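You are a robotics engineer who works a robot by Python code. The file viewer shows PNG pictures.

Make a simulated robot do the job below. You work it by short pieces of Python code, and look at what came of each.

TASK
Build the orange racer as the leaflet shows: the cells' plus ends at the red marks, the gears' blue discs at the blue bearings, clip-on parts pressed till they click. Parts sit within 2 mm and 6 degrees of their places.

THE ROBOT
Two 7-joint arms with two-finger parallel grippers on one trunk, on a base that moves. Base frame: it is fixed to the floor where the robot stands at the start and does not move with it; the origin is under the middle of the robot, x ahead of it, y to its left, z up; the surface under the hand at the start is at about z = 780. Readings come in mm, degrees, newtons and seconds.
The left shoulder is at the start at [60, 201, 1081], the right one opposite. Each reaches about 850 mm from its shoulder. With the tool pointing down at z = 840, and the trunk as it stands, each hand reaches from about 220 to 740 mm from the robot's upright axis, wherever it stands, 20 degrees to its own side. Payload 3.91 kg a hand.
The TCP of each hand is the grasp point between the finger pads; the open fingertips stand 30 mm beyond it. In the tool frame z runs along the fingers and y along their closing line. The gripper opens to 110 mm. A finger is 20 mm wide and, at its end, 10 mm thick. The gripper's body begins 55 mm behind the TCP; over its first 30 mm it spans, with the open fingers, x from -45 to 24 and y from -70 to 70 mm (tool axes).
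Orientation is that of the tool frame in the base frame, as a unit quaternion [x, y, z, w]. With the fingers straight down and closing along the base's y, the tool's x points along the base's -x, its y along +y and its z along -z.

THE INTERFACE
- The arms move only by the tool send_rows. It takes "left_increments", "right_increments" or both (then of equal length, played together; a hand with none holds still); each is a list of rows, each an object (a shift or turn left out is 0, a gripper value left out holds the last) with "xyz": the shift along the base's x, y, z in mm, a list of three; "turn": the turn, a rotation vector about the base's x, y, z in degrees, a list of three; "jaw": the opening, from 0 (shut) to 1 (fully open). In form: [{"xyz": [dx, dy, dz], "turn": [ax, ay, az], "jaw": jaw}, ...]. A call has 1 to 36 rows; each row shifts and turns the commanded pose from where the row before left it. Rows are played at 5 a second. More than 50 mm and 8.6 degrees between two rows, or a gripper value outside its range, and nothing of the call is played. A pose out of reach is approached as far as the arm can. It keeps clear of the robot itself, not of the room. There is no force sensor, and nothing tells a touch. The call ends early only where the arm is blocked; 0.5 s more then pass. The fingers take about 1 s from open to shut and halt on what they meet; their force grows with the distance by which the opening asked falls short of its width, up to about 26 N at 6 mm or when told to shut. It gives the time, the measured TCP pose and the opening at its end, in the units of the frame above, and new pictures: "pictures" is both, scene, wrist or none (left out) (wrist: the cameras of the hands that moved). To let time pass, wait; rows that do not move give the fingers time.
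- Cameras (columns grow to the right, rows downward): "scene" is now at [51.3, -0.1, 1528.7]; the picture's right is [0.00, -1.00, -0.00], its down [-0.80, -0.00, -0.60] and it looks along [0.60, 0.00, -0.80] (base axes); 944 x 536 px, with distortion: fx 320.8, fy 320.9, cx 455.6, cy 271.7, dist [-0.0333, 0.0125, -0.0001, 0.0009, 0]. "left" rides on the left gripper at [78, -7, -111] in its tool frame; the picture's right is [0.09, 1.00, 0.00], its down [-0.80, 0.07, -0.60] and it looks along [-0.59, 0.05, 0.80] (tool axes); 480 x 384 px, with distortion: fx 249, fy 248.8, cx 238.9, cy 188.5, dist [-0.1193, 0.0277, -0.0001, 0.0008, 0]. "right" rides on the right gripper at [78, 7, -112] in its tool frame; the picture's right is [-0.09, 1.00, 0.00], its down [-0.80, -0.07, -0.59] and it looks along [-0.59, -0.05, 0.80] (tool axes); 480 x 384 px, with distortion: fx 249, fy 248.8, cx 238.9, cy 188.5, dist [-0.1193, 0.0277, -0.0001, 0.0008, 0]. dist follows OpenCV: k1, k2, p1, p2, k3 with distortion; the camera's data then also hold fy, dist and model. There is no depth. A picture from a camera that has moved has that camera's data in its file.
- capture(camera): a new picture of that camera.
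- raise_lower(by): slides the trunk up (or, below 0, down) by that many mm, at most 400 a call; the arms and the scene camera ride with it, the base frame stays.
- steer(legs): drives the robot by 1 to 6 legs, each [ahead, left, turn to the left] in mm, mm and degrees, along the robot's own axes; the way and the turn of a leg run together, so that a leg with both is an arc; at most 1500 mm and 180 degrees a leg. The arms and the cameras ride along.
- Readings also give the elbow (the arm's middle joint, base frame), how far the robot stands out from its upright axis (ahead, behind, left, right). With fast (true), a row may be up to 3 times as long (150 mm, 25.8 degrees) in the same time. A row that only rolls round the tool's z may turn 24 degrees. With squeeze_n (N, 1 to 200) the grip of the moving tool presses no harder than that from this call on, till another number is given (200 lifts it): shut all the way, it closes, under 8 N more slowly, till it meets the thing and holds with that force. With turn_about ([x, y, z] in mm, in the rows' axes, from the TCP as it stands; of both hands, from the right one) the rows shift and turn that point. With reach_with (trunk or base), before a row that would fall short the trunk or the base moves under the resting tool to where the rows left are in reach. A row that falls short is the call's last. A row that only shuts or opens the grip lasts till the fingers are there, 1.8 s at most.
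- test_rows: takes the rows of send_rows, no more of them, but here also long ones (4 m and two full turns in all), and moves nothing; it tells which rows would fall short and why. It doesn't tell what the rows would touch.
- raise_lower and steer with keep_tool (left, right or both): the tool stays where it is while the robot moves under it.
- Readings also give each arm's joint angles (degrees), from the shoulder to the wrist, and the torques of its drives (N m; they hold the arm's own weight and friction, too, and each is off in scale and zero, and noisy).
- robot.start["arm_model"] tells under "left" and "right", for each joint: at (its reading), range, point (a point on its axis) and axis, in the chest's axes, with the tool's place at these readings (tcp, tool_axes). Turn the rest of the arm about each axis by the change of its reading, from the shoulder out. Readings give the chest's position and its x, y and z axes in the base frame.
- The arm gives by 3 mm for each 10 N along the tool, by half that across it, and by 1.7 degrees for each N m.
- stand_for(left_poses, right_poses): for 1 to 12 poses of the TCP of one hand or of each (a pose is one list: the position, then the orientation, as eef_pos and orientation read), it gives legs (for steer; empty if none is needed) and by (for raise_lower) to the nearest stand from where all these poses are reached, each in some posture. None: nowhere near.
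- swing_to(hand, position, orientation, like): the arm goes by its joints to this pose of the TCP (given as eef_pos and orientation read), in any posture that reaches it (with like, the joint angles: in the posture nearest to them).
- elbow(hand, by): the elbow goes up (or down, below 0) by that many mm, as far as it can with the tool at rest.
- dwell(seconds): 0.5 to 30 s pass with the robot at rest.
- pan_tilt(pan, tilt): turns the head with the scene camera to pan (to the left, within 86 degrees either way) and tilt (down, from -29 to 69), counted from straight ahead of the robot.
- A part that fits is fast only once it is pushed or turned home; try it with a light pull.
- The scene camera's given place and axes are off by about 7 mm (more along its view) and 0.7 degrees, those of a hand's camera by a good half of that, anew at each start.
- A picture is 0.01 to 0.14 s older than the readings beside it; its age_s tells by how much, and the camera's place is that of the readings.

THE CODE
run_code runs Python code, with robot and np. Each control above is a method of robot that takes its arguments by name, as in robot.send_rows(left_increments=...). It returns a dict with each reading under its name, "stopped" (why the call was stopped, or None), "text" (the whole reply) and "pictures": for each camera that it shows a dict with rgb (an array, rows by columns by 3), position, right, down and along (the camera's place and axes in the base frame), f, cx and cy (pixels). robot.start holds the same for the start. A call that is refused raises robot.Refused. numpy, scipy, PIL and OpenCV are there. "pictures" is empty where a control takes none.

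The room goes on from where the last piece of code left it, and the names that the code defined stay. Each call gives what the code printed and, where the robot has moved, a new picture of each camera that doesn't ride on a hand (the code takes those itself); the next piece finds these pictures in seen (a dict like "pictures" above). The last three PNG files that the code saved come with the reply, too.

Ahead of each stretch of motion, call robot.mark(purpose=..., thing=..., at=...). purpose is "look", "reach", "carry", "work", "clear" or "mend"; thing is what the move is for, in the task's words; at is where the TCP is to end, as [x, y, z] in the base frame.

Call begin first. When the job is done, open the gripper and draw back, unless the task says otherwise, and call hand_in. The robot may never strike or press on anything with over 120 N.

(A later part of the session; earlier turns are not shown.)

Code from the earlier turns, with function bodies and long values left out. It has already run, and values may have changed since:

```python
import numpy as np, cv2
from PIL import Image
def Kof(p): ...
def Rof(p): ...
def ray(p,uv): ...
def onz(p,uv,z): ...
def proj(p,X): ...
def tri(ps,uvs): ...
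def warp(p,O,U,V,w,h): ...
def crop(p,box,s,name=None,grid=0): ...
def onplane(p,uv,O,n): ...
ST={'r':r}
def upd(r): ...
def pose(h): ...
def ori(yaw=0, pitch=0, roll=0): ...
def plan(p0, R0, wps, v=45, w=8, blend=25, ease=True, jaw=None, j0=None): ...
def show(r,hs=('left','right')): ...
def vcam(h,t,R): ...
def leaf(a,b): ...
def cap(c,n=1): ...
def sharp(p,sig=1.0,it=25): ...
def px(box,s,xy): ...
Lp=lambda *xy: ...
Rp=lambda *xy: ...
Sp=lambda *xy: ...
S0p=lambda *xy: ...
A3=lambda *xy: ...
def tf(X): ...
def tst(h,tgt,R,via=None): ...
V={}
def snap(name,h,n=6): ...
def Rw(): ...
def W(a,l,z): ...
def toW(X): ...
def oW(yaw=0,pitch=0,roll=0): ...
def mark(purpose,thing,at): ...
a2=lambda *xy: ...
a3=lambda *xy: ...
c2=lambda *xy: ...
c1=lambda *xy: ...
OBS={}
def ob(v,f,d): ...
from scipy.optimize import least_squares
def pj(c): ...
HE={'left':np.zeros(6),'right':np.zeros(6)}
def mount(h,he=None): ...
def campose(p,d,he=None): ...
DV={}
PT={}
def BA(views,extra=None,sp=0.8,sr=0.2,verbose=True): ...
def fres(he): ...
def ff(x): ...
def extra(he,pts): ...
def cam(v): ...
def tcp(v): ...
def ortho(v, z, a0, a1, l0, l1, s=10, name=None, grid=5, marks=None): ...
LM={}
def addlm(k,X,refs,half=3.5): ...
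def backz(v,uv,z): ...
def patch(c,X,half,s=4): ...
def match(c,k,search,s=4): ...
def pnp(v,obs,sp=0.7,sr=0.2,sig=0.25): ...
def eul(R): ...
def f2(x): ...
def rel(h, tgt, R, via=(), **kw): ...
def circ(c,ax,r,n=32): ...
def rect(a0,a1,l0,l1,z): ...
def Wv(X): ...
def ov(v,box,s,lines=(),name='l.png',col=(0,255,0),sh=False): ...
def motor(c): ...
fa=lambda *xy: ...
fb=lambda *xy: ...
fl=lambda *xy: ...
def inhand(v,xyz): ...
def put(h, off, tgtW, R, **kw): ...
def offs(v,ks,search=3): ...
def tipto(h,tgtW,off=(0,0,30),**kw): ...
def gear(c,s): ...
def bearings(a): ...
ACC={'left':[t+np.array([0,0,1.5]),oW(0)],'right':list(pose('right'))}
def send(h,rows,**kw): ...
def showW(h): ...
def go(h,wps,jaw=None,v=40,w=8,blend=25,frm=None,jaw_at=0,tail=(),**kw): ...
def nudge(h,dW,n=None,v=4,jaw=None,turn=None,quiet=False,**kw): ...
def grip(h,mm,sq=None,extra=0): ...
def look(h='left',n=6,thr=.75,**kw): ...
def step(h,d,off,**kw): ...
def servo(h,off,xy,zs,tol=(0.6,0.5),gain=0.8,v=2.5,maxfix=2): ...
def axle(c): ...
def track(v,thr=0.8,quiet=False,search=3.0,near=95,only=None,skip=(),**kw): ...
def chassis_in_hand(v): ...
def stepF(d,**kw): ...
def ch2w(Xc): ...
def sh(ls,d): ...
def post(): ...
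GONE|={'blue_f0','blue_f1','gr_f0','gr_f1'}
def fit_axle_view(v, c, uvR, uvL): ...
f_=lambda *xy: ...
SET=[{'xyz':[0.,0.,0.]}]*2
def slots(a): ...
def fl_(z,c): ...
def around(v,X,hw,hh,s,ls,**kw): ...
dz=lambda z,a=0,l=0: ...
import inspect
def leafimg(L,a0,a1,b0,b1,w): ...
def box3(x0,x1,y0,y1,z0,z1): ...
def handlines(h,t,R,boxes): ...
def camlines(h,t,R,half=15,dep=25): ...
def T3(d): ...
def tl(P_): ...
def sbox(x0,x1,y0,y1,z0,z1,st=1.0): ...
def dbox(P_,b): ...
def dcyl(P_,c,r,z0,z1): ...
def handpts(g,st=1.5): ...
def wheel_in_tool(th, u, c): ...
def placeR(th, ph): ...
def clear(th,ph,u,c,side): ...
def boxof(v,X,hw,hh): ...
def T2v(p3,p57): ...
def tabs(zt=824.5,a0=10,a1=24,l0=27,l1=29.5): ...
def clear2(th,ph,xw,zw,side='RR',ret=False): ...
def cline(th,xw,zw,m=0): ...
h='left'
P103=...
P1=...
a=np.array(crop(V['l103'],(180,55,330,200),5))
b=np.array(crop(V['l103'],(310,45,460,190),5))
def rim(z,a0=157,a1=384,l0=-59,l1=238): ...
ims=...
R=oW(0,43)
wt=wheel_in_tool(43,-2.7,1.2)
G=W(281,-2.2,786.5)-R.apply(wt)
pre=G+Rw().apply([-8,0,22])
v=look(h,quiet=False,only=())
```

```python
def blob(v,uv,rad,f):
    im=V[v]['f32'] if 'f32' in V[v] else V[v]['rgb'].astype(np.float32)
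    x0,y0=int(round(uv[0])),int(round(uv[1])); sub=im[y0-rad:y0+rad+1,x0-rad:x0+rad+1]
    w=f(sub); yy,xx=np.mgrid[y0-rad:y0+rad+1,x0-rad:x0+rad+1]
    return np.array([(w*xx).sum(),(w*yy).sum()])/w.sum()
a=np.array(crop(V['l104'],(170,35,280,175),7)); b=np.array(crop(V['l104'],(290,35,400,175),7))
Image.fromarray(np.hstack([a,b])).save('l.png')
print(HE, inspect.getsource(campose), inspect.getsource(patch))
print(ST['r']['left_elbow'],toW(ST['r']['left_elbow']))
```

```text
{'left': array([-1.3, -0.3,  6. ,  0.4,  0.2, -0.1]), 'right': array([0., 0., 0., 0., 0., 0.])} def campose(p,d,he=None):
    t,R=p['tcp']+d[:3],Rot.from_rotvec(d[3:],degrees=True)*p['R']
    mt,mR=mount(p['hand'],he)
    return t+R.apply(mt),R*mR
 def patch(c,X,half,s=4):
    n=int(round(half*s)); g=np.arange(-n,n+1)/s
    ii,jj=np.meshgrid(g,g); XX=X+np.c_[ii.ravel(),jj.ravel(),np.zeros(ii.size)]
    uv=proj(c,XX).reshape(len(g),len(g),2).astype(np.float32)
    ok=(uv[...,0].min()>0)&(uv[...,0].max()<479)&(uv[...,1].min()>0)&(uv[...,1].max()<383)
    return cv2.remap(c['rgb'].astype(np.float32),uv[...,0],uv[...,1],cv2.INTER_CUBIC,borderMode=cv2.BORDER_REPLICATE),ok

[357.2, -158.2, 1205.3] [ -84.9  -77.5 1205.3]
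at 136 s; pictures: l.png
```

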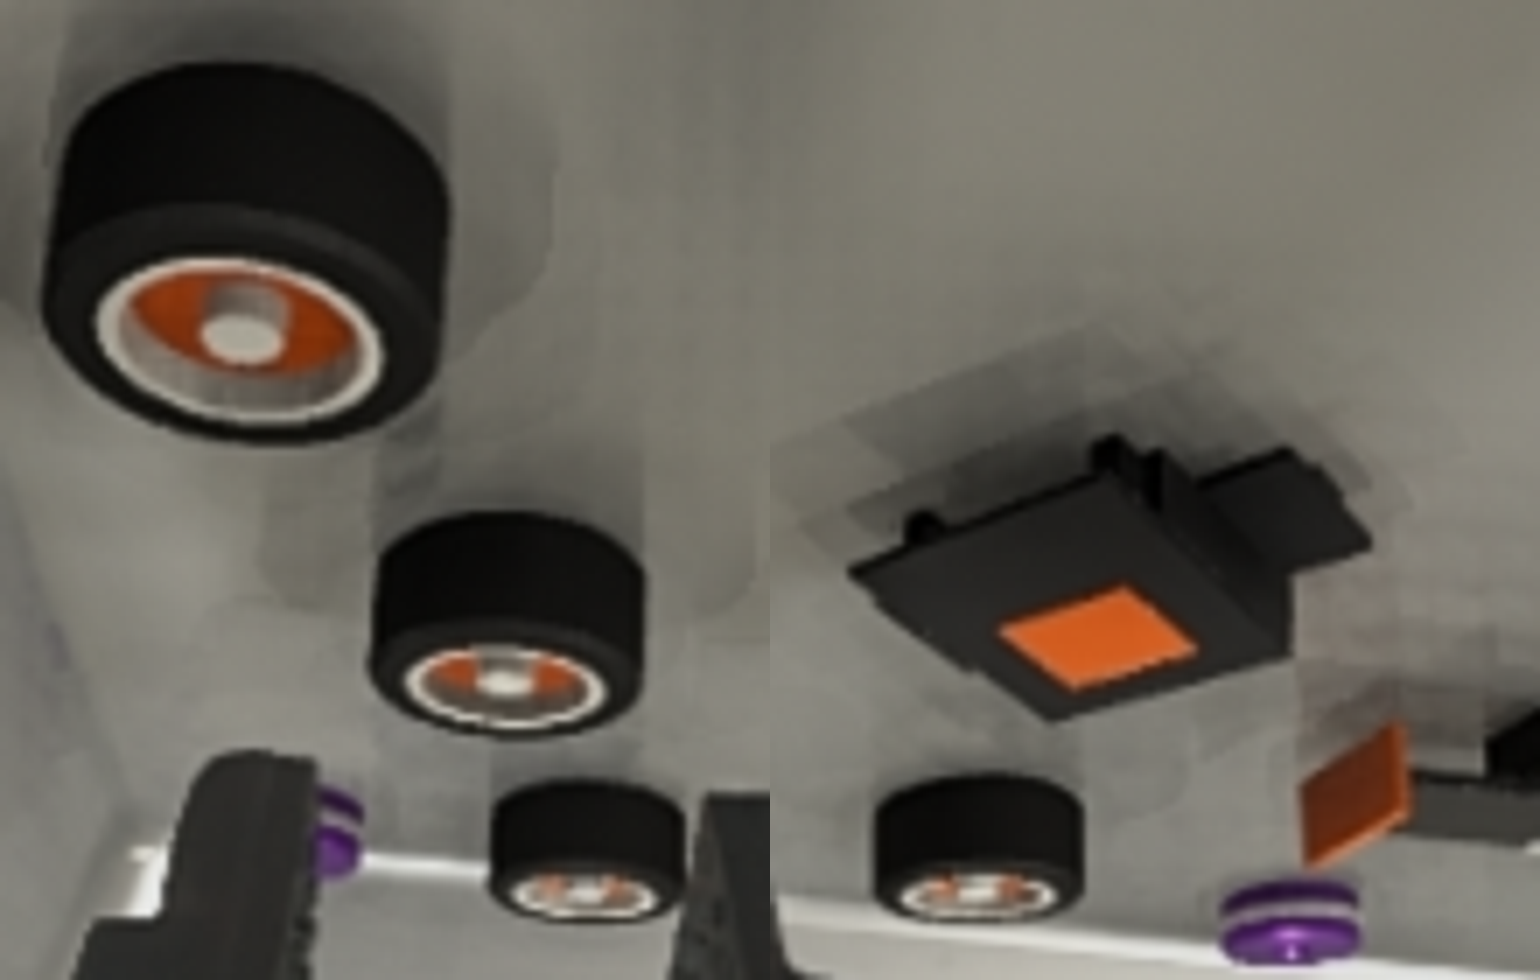

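```python
def subedge(im,p,n,rad=2.5,pol=0):
    s=np.arange(-rad,rad+.01,.25); xy=(p[:,None,:]+s[None,:,None]*n[:,None,:]).astype(np.float32)
    g=cv2.remap(im,xy[...,0],xy[...,1],cv2.INTER_LINEAR,borderMode=cv2.BORDER_REPLICATE)
    lo=g[:,:2].mean(1);hi=g[:,-2:].mean(1);c=hi-lo
    f=np.clip((g-lo[:,None])/np.where(np.abs(c)<1e-6,1e-6,c)[:,None],-.3,1.3)
    off=rad-np.trapezoid(f,s,axis=1)
    return off,c
def gray(v,w=(1/3,1/3,1/3)): return (V[v]['f32']@np.array(w)).astype(np.float32)
def solid(c,ax,prof,n=64): return np.vstack([circ(np.array(c)+np.array(ax)*z,ax,r,n)[:-1] for z,r in prof])
def support(c,Xw,dirs):
    uv=proj(c,Wv(Xw)); d=uv@dirs.T; i=d.argmax(0); return uv[i],d.max(0)
DIRS=np.c_[np.cos(np.arange(48)*np.pi/24),np.sin(np.arange(48)*np.pi/24)]
def hullpts(c,Xw,step=1.5):
    uv=proj(c,Wv(Xw)); hh=cv2.convexHull(uv.astype(np.float32),returnPoints=False).ravel(); Pp=uv[np.r_[hh,hh[0]]]
    L=np.r_[0,np.cumsum(np.linalg.norm(np.diff(Pp,axis=0),axis=1))]; s=np.arange(0,L[-1],step)
    p=np.c_[np.interp(s,L,Pp[:,0]),np.interp(s,L,Pp[:,1])]; t=np.roll(p,-1,0)-np.roll(p,1,0); t/=np.linalg.norm(t,axis=1)[:,None]
    n=np.c_[t[:,1],-t[:,0]]; 
    if ((p-p.mean(0))*n).sum()<0: n=-n
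    return p,n
def edges(v,Xw,pol=1,minc=25,rad=2.5,w=(1/3,1/3,1/3)):
    p,n=hullpts(cam(v),Xw); im=gray(v,w)
    for r_ in (rad,1.75):
        off,c=subedge(im,p,n,r_); p=p+np.clip(off,-r_,r_)[:,None]*n
    k=c*pol>minc
    return p[k],n[k]
def hres(c,Xw,E):
    p,n=E
    return (proj(c,Wv(Xw))@n.T).max(0)-(p*n).sum(1)
WP=dict(r=12.4,h=10.4,ch=1.0,ring=8.6)
def wprof(r,h,ch): return [(-h/2,r-ch),(-h/2+ch,r),(h/2-ch,r),(h/2,r-ch)]
b1=(170,35,280,175);b2=(290,35,400,175)
f1=lambda x,y:px(b1,7,(x,y)); f2_=lambda x,y:px(b2,7,(x-770,y))
ob('l104',f1,{'w1':(243,340),'w2':(507,682),'w3':(588,891)})
ob('l104',f2_,{'w4':(978,891),'c1a':(1125,585),'c1b':(1199,650),'c1c':(1074,690),'c1d':(997,631)})
ob('l104',lambda x,y:px((0,0),3,(x,y)),{'r1':(1387,181)})
ob('l103',lambda x,y:px((180,55),5,(x,y)),{'w1':(129,190),'w2':(245,437),'w3':(296,646),'c1a':(561,340),'c1b':(603,380),'c1c':(551,418),'c1d':(508,379)})
ob('l103',lambda x,y:px((310,45),5,(x-750,y)),{'r1':(907,111)})
for k in ['w1','w2','w3','c1a','c1b','c1c','c1d','r1']:
    X,e=tri([cam('l103'),cam('l104')],[OBS[k]['l103'],OBS[k]['l104']]); print(k,f2(toW(X)),[x.tolist() for x in e])
```

```text
w1 [231.49 -22.01 792.86] [[1.8, 0.2], [-3.2, -0.3]]
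w2 [283.58 -1.35 791.92] [[1.3, -0.1], [-2.0, 0.1]]
w3 [350.05 13.87 790.67] [[1.2, -0.1], [-1.5, 0.1]]
c1a [254.90 51.92 791.00] [[0.7, -0.3], [-1.1, 0.3]]
c1b [261.51 61.29 792.60] [[0.8, -0.4], [-1.4, 0.3]]
c1c [271.41 54.39 792.74] [[1.1, -0.4], [-1.7, 0.4]]
c1d [264.32 44.71 791.42] [[0.9, -0.3], [-1.5, 0.3]]
r1 [199.64 74.30 791.81] [[0.1, -0.1], [-0.3, 0.2]]
at 136 s; pictures: none, as the robot has not moved
```

```python
ob('l1',lambda x,y:px((0,0),3,(x,y)),{k:P1[k] for k in('w1','w2','w3','r1')}); ob('l1',lambda x,y:px((0,0),3,(x,y)),{'w4':(691,599)})
WH={'w1':[231.3,-23],'w2':[282,-2],'w3':[347,13],'w4':[330,68]}; ZF=781.5
def fitwheels(views,vis,iters=3,sp=1.2,fixed=('l1',),free_size=True):
    global ZF
    pk=[k for k in ['c1a','c1b','c1c','c1d','r1'] if sum(v in OBS[k] for v in views)>1]
    for k in pk:
        if k not in PT: PT[k]=tri([cam(v) for v in OBS[k]],[OBS[k][v] for v in OBS[k]])[0]
    fv=[v for v in views if v not in fixed]; wk=list(WH)
    def un(x):
        r,hh,ch,zf,hub=x[:5]; Wh=dict(zip(wk,x[5:5+2*len(wk)].reshape(-1,2))); i=5+2*len(wk)
        D=dict(zip(fv,x[i:i+6*len(fv)].reshape(-1,6))); X=dict(zip(pk,x[i+6*len(fv):].reshape(-1,3))); return r,hh,ch,zf,hub,Wh,D,X
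    def cm(v,D):
        if v not in D: return cam(v)
        t,R=campose(V[v],D[v]);M=R.as_matrix();q=dict(V[v]);q.update(position=t,right=M[:,0],down=M[:,1],along=M[:,2]);return q
    x=np.r_[WP['r'],WP['h'],WP['ch'],ZF,WP.get('hub',0),np.ravel(list(WH.values())),np.concatenate([DV[v] for v in fv]),np.ravel([PT[k] for k in pk])]
    E={}
    for it in range(iters):
        def f(x):
            r,hh,ch,zf,hub,Wh,D,X=un(x);res=[]
            for v in views:
                c=cm(v,D)
                for k in wk:
                    if k in OBS and v in OBS[k]: res.append((proj(c,[W(*Wh[k],zf+hh+hub)])[0]-OBS[k][v])/.25)
                    if (v,k) in E: res.append(hres(c,solid((*Wh[k],zf+hh/2),(0,0,1),wprof(r,hh,ch)),E[v,k])/.6)
                for k in pk:
                    if v in OBS[k]: res.append((proj(c,[X[k]])[0]-OBS[k][v])/.25)
            for v in fv: res+=[D[v][:3]/sp,D[v][3:]/.25]
            res.append([(r-12.4)/.3,(hh-10.4)/.6,(ch-1)/.4,hub/.5,(zf-781.5)/1.5])
            return np.concatenate(res)
        s=least_squares(f,x,loss='soft_l1',f_scale=1.5,x_scale=1.0,diff_step=None); x=s.x
        r,hh,ch,zf,hub,Wh,D,X=un(x); DV.update(D)
        for v,k in vis: E[v,k]=edges(v,solid((*Wh[k],zf+hh/2),(0,0,1),wprof(r,hh,ch)),minc=45)
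    WP.update(r=r,h=hh,ch=ch,hub=hub);ZF=zf;WH.update(Wh);PT.update(X)
    print({k:round(a,2) for k,a in WP.items()},round(zf,2),{k:f2(a) for k,a in WH.items()},{v:f2(D[v]) for v in D},{k:f2(toW(a)) for k,a in X.items()},'cost',s.cost,len(s.fun))
fitwheels(['l1','l103','l104'],[('l103','w1'),('l103','w3'),('l104','w1'),('l104','w2'),('l104','w4'),('l1','w1'),('l1','w2'),('l1','w4')])
def wheelL(c,ax): 
    c=np.array(c,float);ax=np.array(ax,float); return [circ(c+ax*z,ax,r) for z,r in wprof(WP['r'],WP['h'],WP['ch'])]
ov('l104',(170,35,350,175),8,sum([wheelL((*WH[k],ZF+WP['h']/2),(0,0,1)) for k in WH],[]),'l.png')
print(f2(toW(tcp('l104')[0])),f2(toW(ACC[h][0])))
```

```text
{'r': np.float64(11.87), 'h': np.float64(10.25), 'ch': np.float64(-0.97), 'ring': 8.6, 'hub': np.float64(-0.04)} 780.96 {'w1': '[231.22 -23.03]', 'w2': '[282.74 -2.05]', 'w3': '[346.75 13.38]', 'w4': '[331.06 68.92]'} {'l103': '[-0.45 0.56 -0.54 0.21 0.25 0.16]', 'l104': '[-3.03 -0.83 0.12 -0.21 -0.07 0.17]'} {'c1a': '[255.22 52.24 789.02]', 'c1b': '[261.77 61.86 790.71]', 'c1c': '[271.51 54.79 791.07]', 'c1d': '[264.47 44.89 789.69]', 'r1': '[199.97 76.19 788.35]'} cost 51.930848030115975 462
[259.40 -1.53 832.62] [262.55 -2.20 833.36]
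at 136 s; pictures: l.png
```

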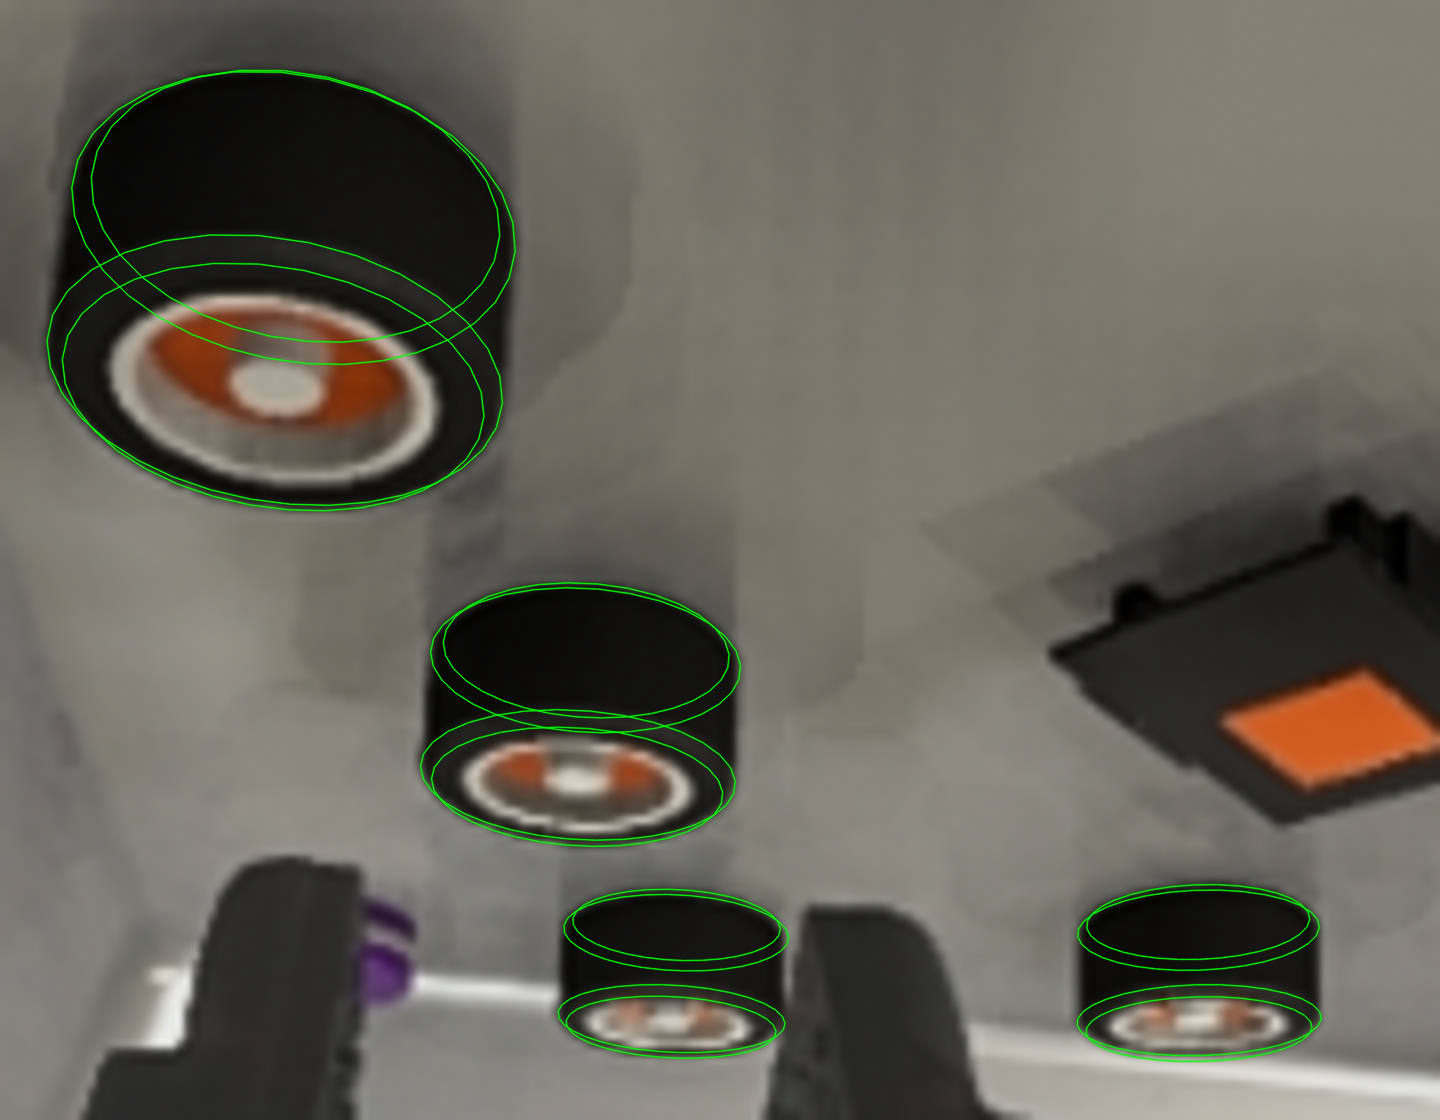

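```python
src=inspect.getsource(fitwheels).replace("res.append([(r-12.4)/.3,(hh-10.4)/.6,(ch-1)/.4,hub/.5,(zf-781.5)/1.5])","res.append([(r-12.9)/.5,(hh-11.5)/1.,(ch-1)/.2,hub/1.,(zf-781.5)/2.5])")
exec(src); WP.update(r=12.9,h=12,ch=1.0,hub=-1); ZF=780.2
fitwheels(['l1','l103','l104'],[('l103','w1'),('l103','w3'),('l104','w1'),('l104','w2'),('l104','w4'),('l1','w1'),('l1','w2'),('l1','w4')])
ov('l104',(170,35,350,175),8,sum([wheelL((*WH[k],ZF+WP['h']/2),(0,0,1)) for k in WH],[]),'l.png')
print(f2(toW(tcp('l104')[0])),f2(toW(ACC[h][0])),f2(eul(tcp('l104')[1])))
```

```text
{'r': np.float64(12.83), 'h': np.float64(12.3), 'ch': np.float64(1.06), 'ring': 8.6, 'hub': np.float64(-1.04)} 780.25 {'w1': '[231.03 -22.96]', 'w2': '[282.46 -2.01]', 'w3': '[346.39 13.39]', 'w4': '[330.81 68.88]'} {'l103': '[-0.46 0.52 -0.57 0.25 0.22 0.17]', 'l104': '[-3.03 -0.79 0.30 -0.21 -0.10 0.18]'} {'c1a': '[255.01 52.18 789.33]', 'c1b': '[261.55 61.79 791.01]', 'c1c': '[271.26 54.72 791.39]', 'c1d': '[264.23 44.84 790.00]', 'r1': '[199.89 76.12 788.59]'} cost 46.93007167198376 466
[259.39 -1.50 832.80] [262.55 -2.20 833.36] [0.18 0.13 42.94]
at 136 s; pictures: l.png
```

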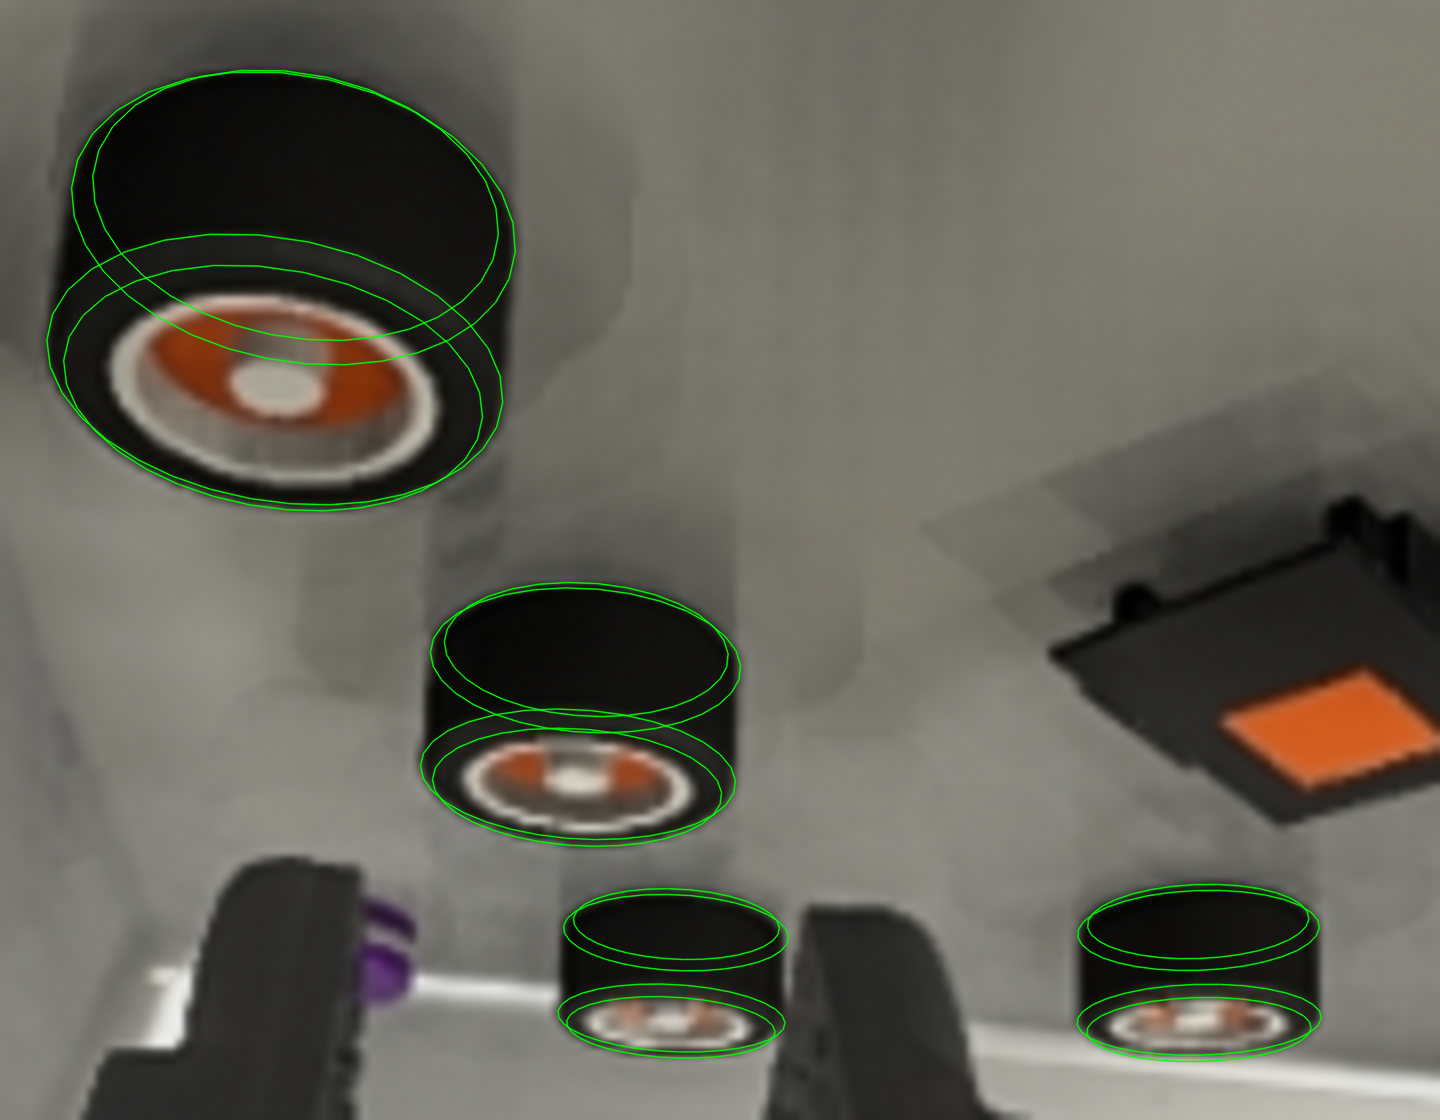

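```python
def wit(th,u,c):
    t=np.radians(th); up=WP['h']/2-c
    return np.array([8.9-(u*np.cos(t)+up*np.sin(t)),0,32.4+u*np.sin(t)-up*np.cos(t)])
def fitview(v,keys,sp=1.2,sr=.25,pts={},d0=None,iters=3):
    # pose of a view from the outlines of wheels lying on the tray
    DV[v]=np.zeros(6) if d0 is None else np.array(d0,float)
    S={k:solid((*WH[k],ZF+WP['h']/2),(0,0,1),wprof(WP['r'],WP['h'],WP['ch'])) for k in keys}
    for it in range(iters):
        E={k:edges(v,S[k],minc=45,rad=4 if it==0 else 2.5) for k in keys}
        def f(d):
            DV[v]=d;c=cam(v)
            return np.concatenate([hres(c,S[k],E[k])/.6 for k in keys]+[(proj(c,[PT[k]])[0]-pts[k])/.25 for k in pts]+[d[:3]/sp,d[3:]/sr])
        s=least_squares(f,DV[v],loss='soft_l1',f_scale=1.5); DV[v]=s.x
    print(v,'d',f2(s.x),'cost',round(s.cost,1),len(s.fun))
wt=wit(43,-3.3,1.8); print(wt)
tgt=np.array([*WH['w2'],ZF+WP['h']/2]); d=tgt-inhand('l104',wt); print(d)
p0=ACC[h][0]
r=go(h,[(p0+Rw().apply([d[0],d[1],d[2]+9]),R),(p0+Rw().apply(d),R)],v=7,blend=5,tail=SET)
v=look(h,quiet=True,only=()); fitview(v,['w1','w2','w4'],d0=DV['l104'])
print(f2(inhand(v,wt)-tgt),f2(eul(tcp(v)[1])))
ov(v,(170,80,350,200),8,sum([wheelL((*WH[k],ZF+WP['h']/2),(0,0,1))[2:] for k in WH],[]),'l.png')
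```

```text
[ 8.3  0.  27. ]
[ 10.8  -0.6 -21. ]
left W [274.   -3.  812.5] ypr [-0.1  0.4 42.8] err [ 0.6 -0.2  0.1] gap 32.5 q [-51.4, 87.4, -54.2, 89.6, -40.6, -13.9, 89.0] tq [-4.99, -12.43, -3.67, -2.36, 0.12, -0.13, 0.04] t 137.0
l105 d [-3.59 0.22 -0.55 -0.08 -0.10 0.27] cost 13.7 245
[0.32 -1.74 0.11] [0.21 0.39 42.88]
at 137 s; pictures: scene, l.png
```

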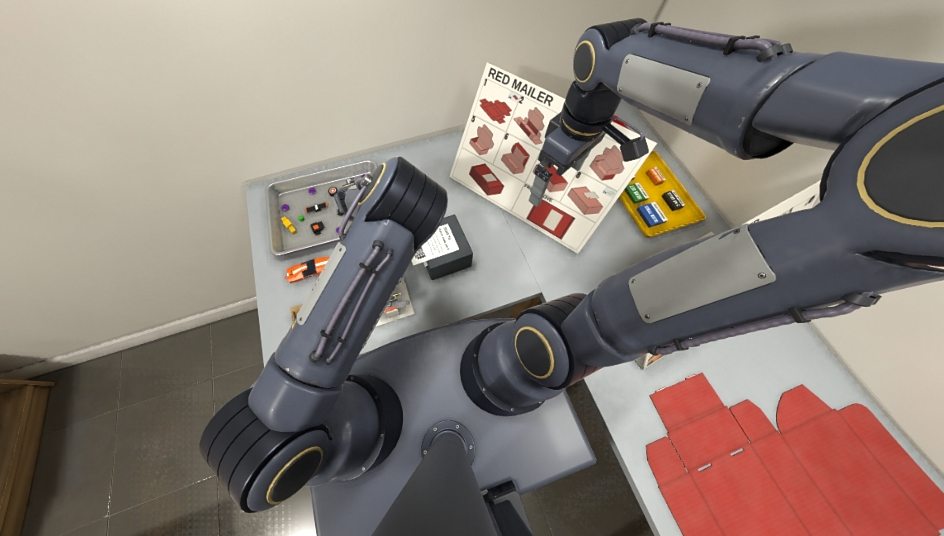

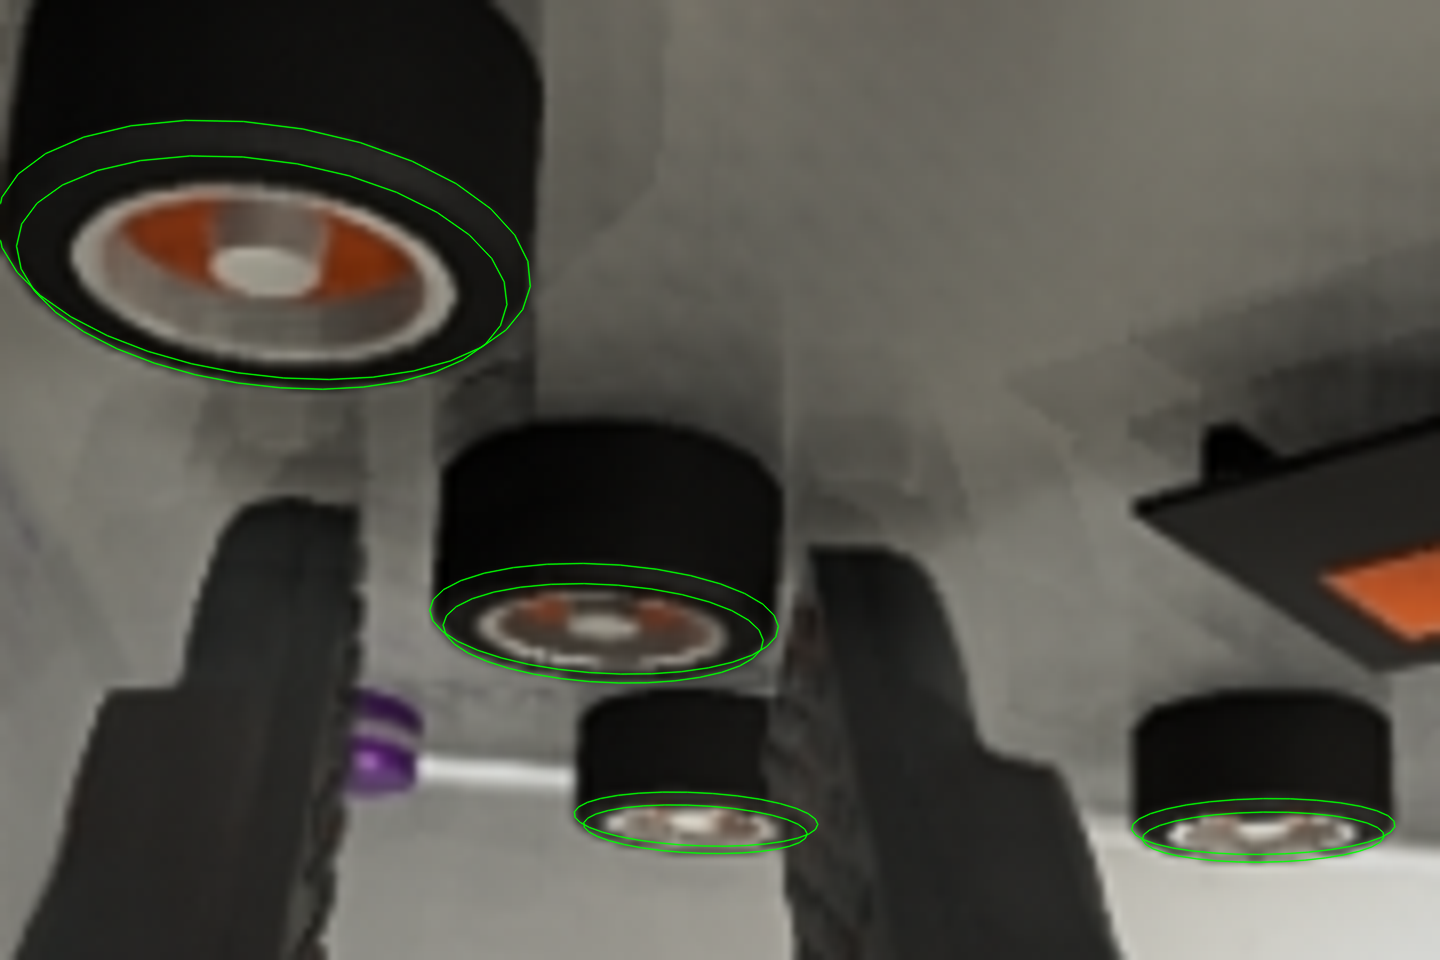

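```python
grip(h,0,26)
v=look(h,quiet=True,only=()); fitview(v,['w1','w4'],d0=DV['l105'])
t,R_=tcp(v); wc=np.array([WH['w2'][0],inhand(v,wt)[1],ZF+WP['h']/2]); win=R_.inv().apply(W(*wc)-t); nin=R_.inv().apply([0,0,-1.]); print(win,nin,f2(eul(R_)))
ov(v,(200,115,290,185),14,wheelL(wc,(0,0,1)),'l.png')
```

```text
left W [274.   -3.5 812.7] ypr [-0.1  0.4 42.6] err [ 0.6 -0.6  0.3] gap 24.9 q [-51.4, 87.3, -54.0, 89.5, -40.8, -13.6, 89.0] tq [-4.73, -12.48, -3.5, -2.9, 0.13, -0.14, 0.04] t 137.8
l106 d [-3.60 0.21 -0.56 -0.09 -0.21 0.30] cost 10.9 189
[ 8.7 -0.  27. ] [ 0.7 -0.   0.7] [0.23 0.41 42.88]
at 138 s; pictures: scene, l.png
```

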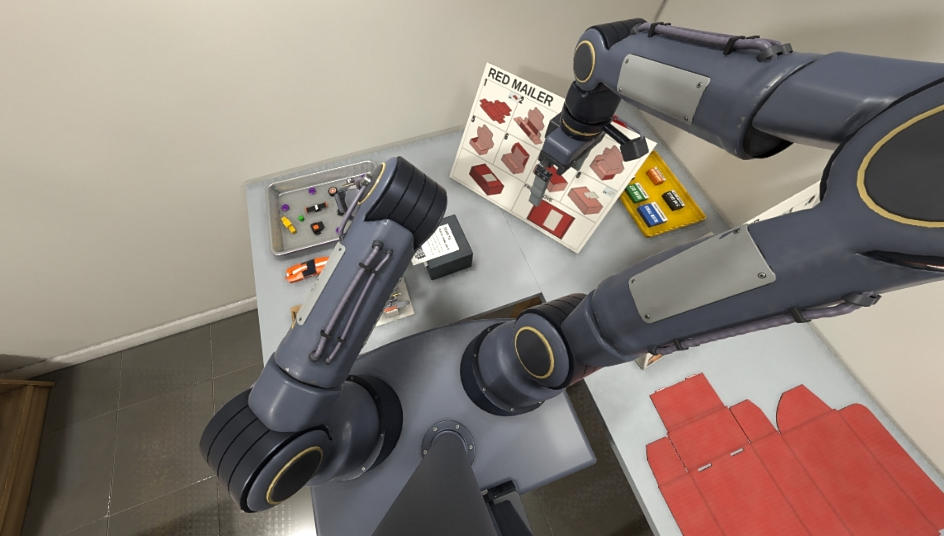

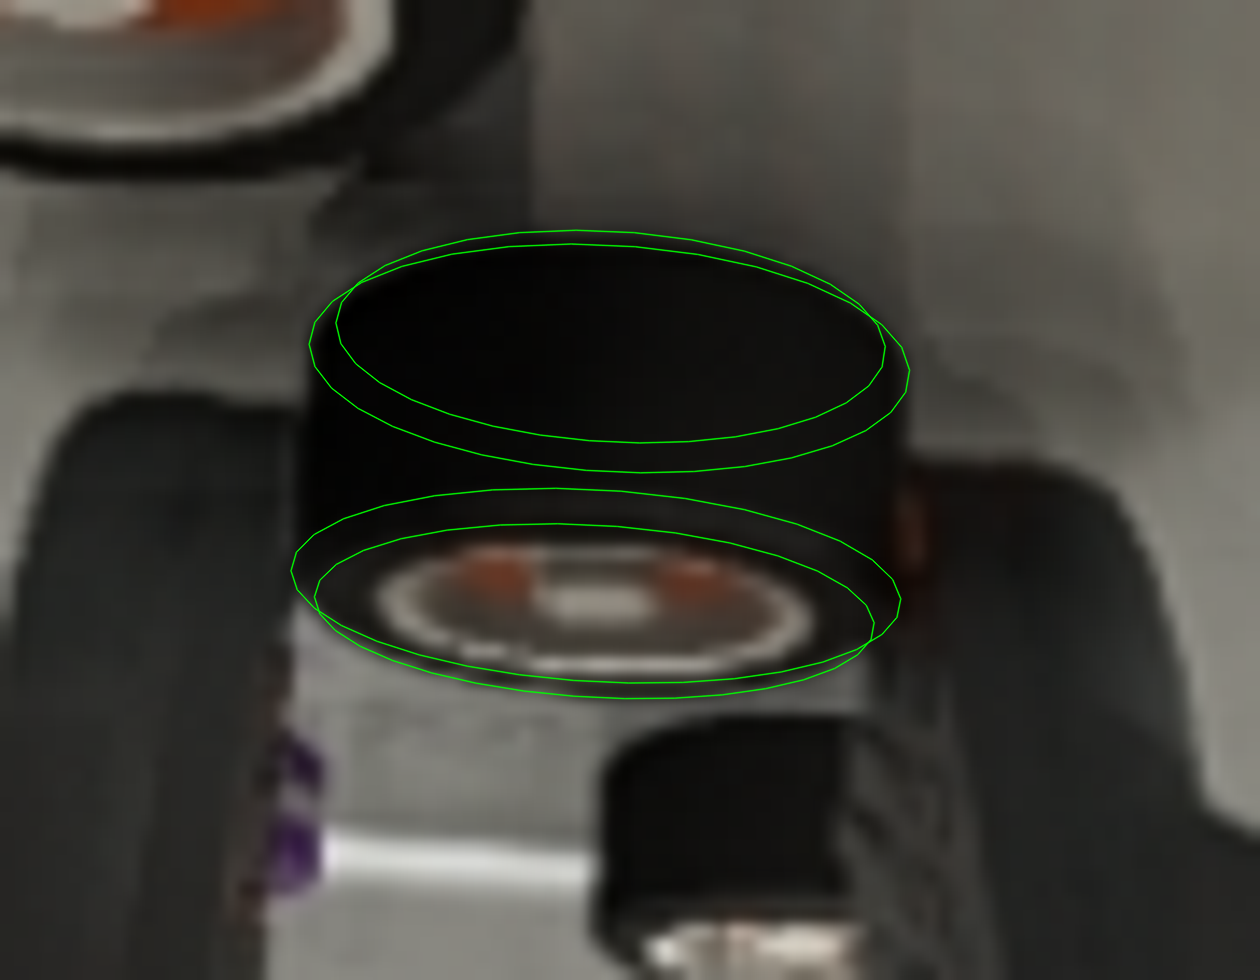

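```python
SD=np.array([36,84.]); RS=oW(0,-47)
def at(X,R,off): return W(*X)-R.apply(off)
hov=at((*SD,780+13+9),RS,win); print(f2(toW(hov)))
mark('carry','first wheel',at((*SD,793),RS,win))
wps=[(at((272,-2,835),oW(0,36),win),oW(0,36)),(at((170,45,872),oW(0,0),win),oW(0,0)),(at((55,84,850),oW(0,-40),win),oW(0,-40)),(hov,RS)]
r=go(h,wps,v=32,w=7,blend=35,tail=SET)
v=look(h,quiet=False,search=5); print(V[v]['q'],f2(inhand(v,win)),list(V[v]['obs'])); crop(V[v],(0,0,480,260),3,'l.png')
```

```text
[61.72 84.00 814.04]
left W [ 62.5  86.  813.1] ypr [ -0.6  -0.1 -46.9] err [ 0.7  2.  -0.9] gap 24.9 q [3.2, 70.9, 10.6, 75.6, -19.8, 85.0, 24.9] tq [-4.92, -12.92, 1.86, -2.31, 0.17, 0.73, -0.01] t 141.5
l107 tip [41.09 85.18 791.91] ypr [-0.13 0.08 -47.01] sd [0.10 0.12 0.13] d [0.25 -1.03 -0.73 0.23 0.07 0.47] n 5 bad ['h2Ln'] rms [0.15]
[3.2, 70.9, 10.6, 75.6, -19.8, 85.0, 24.9] [37.31 85.17 800.34] ['hrRo', 'hrRi', 'hrLi', 'hrLo', 'h2Lf']
at 142 s; pictures: scene, l.png
```

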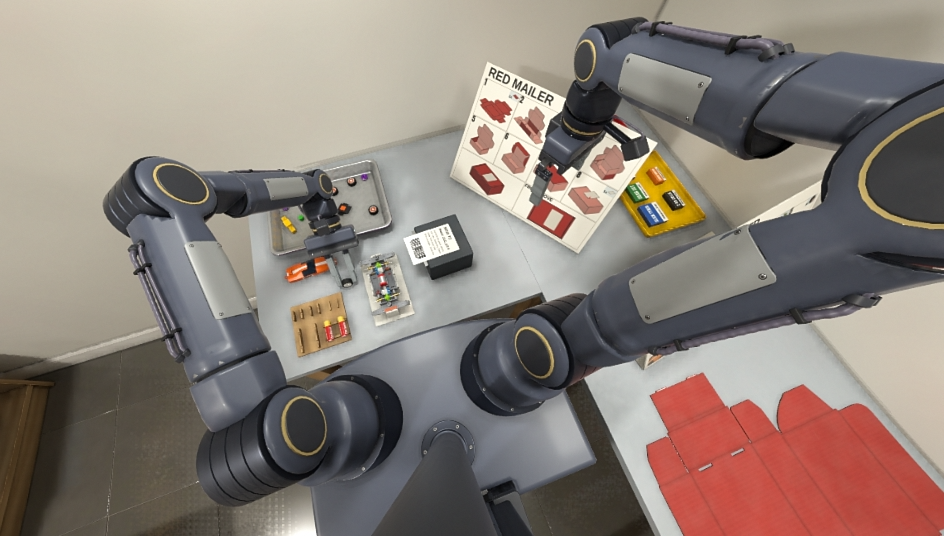

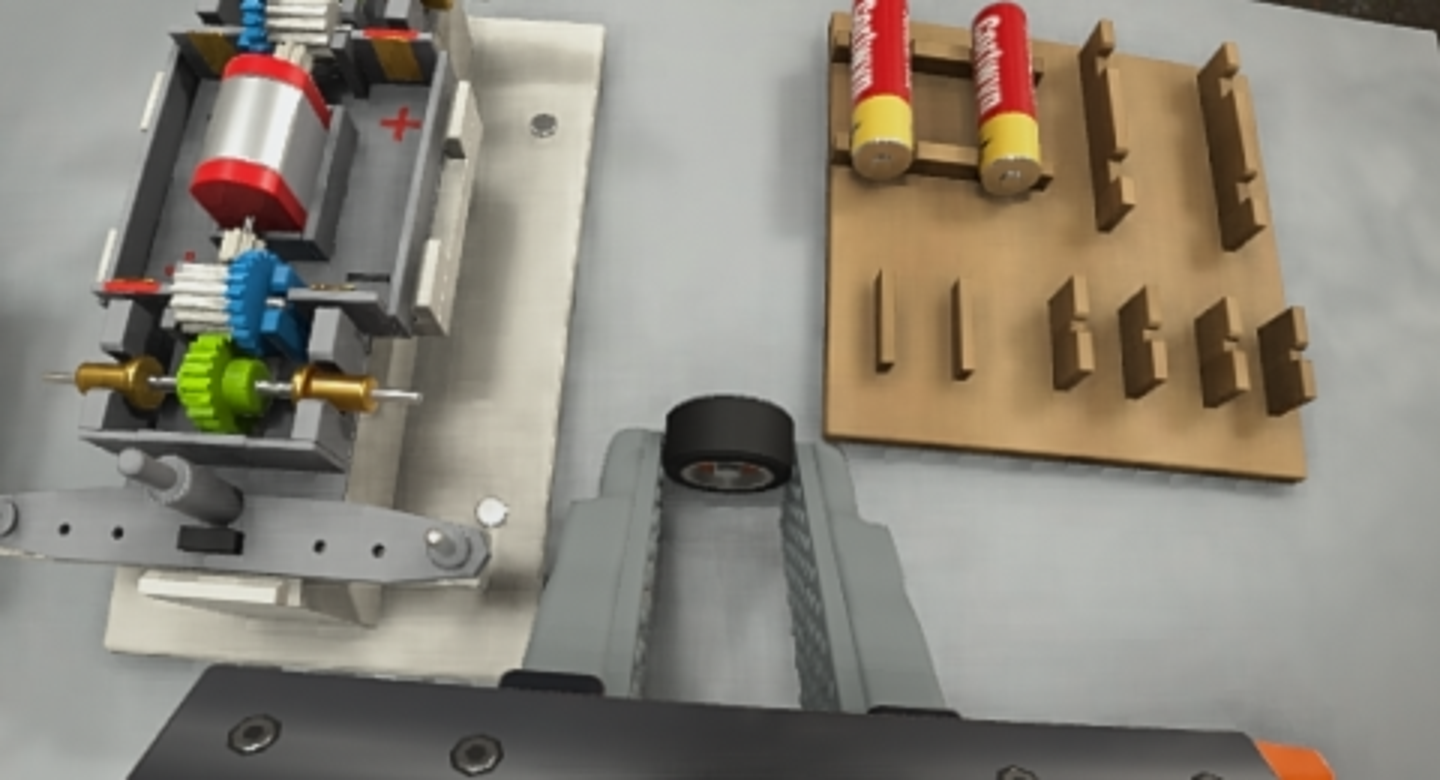

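```python
c=cam('l107')
for k in LM:
    m=match(c,k,3)
    if m is not None and m[1]>.5: print(k,round(float(m[1]),2),f2(Rw().inv().apply(m[2])[:2]),f2(toW(LM[k]['X'])))
pts=[np.array([toW(LM[k]['X'])]) for k in LM if k not in GONE]
a=ov('l107',(0,0,210,230),6,pts+axle((42.2,0,827)),'l.png')
a=ov('l107',(260,0,450,170),6,pts,'l2.png')
```

```text
hrRo 0.94 [0.12 -0.07] [67.09 -27.86 821.04]
hrRi 0.95 [0.02 0.02] [67.04 -18.05 821.00]
hrLi 0.92 [-0.14 -0.03] [66.97 18.09 820.97]
hrLo 0.91 [-0.12 0.05] [66.82 27.97 820.96]
plusL 0.69 [-0.13 -1.11] [-16.88 17.56 819.91]
minL 0.66 [0.02 -0.77] [16.83 17.44 819.91]
brL 0.77 [-1.92 1.01] [26.97 232.02 782.07]
h1Ln 0.84 [3.19 -0.48] [-13.16 183.12 795.30]
h2Rn 0.62 [-2.00 0.33] [-13.04 204.71 795.30]
h2Ln 0.86 [0.62 0.06] [-12.75 222.93 795.30]
h2Lf 0.79 [-0.03 0.04] [11.06 223.06 795.30]
redL 0.71 [-0.69 -1.18] [-26.66 17.56 831.20]
redR 0.51 [-0.06 0.60] [27.13 -17.51 831.20]
blue_f1 0.51 [-0.04 -1.72] [-23.87 -8.58 831.70]
bfL 0.64 [-2.15 1.64] [-96.91 231.62 782.00]
wLn 0.65 [0.07 -0.69] [-92.32 215.86 795.30]
wR2 0.65 [-2.97 -0.02] [-76.33 179.71 795.30]
wL2 0.57 [-2.85 -0.14] [-76.52 216.02 795.30]
at 142 s; pictures: l.png, l2.png
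```

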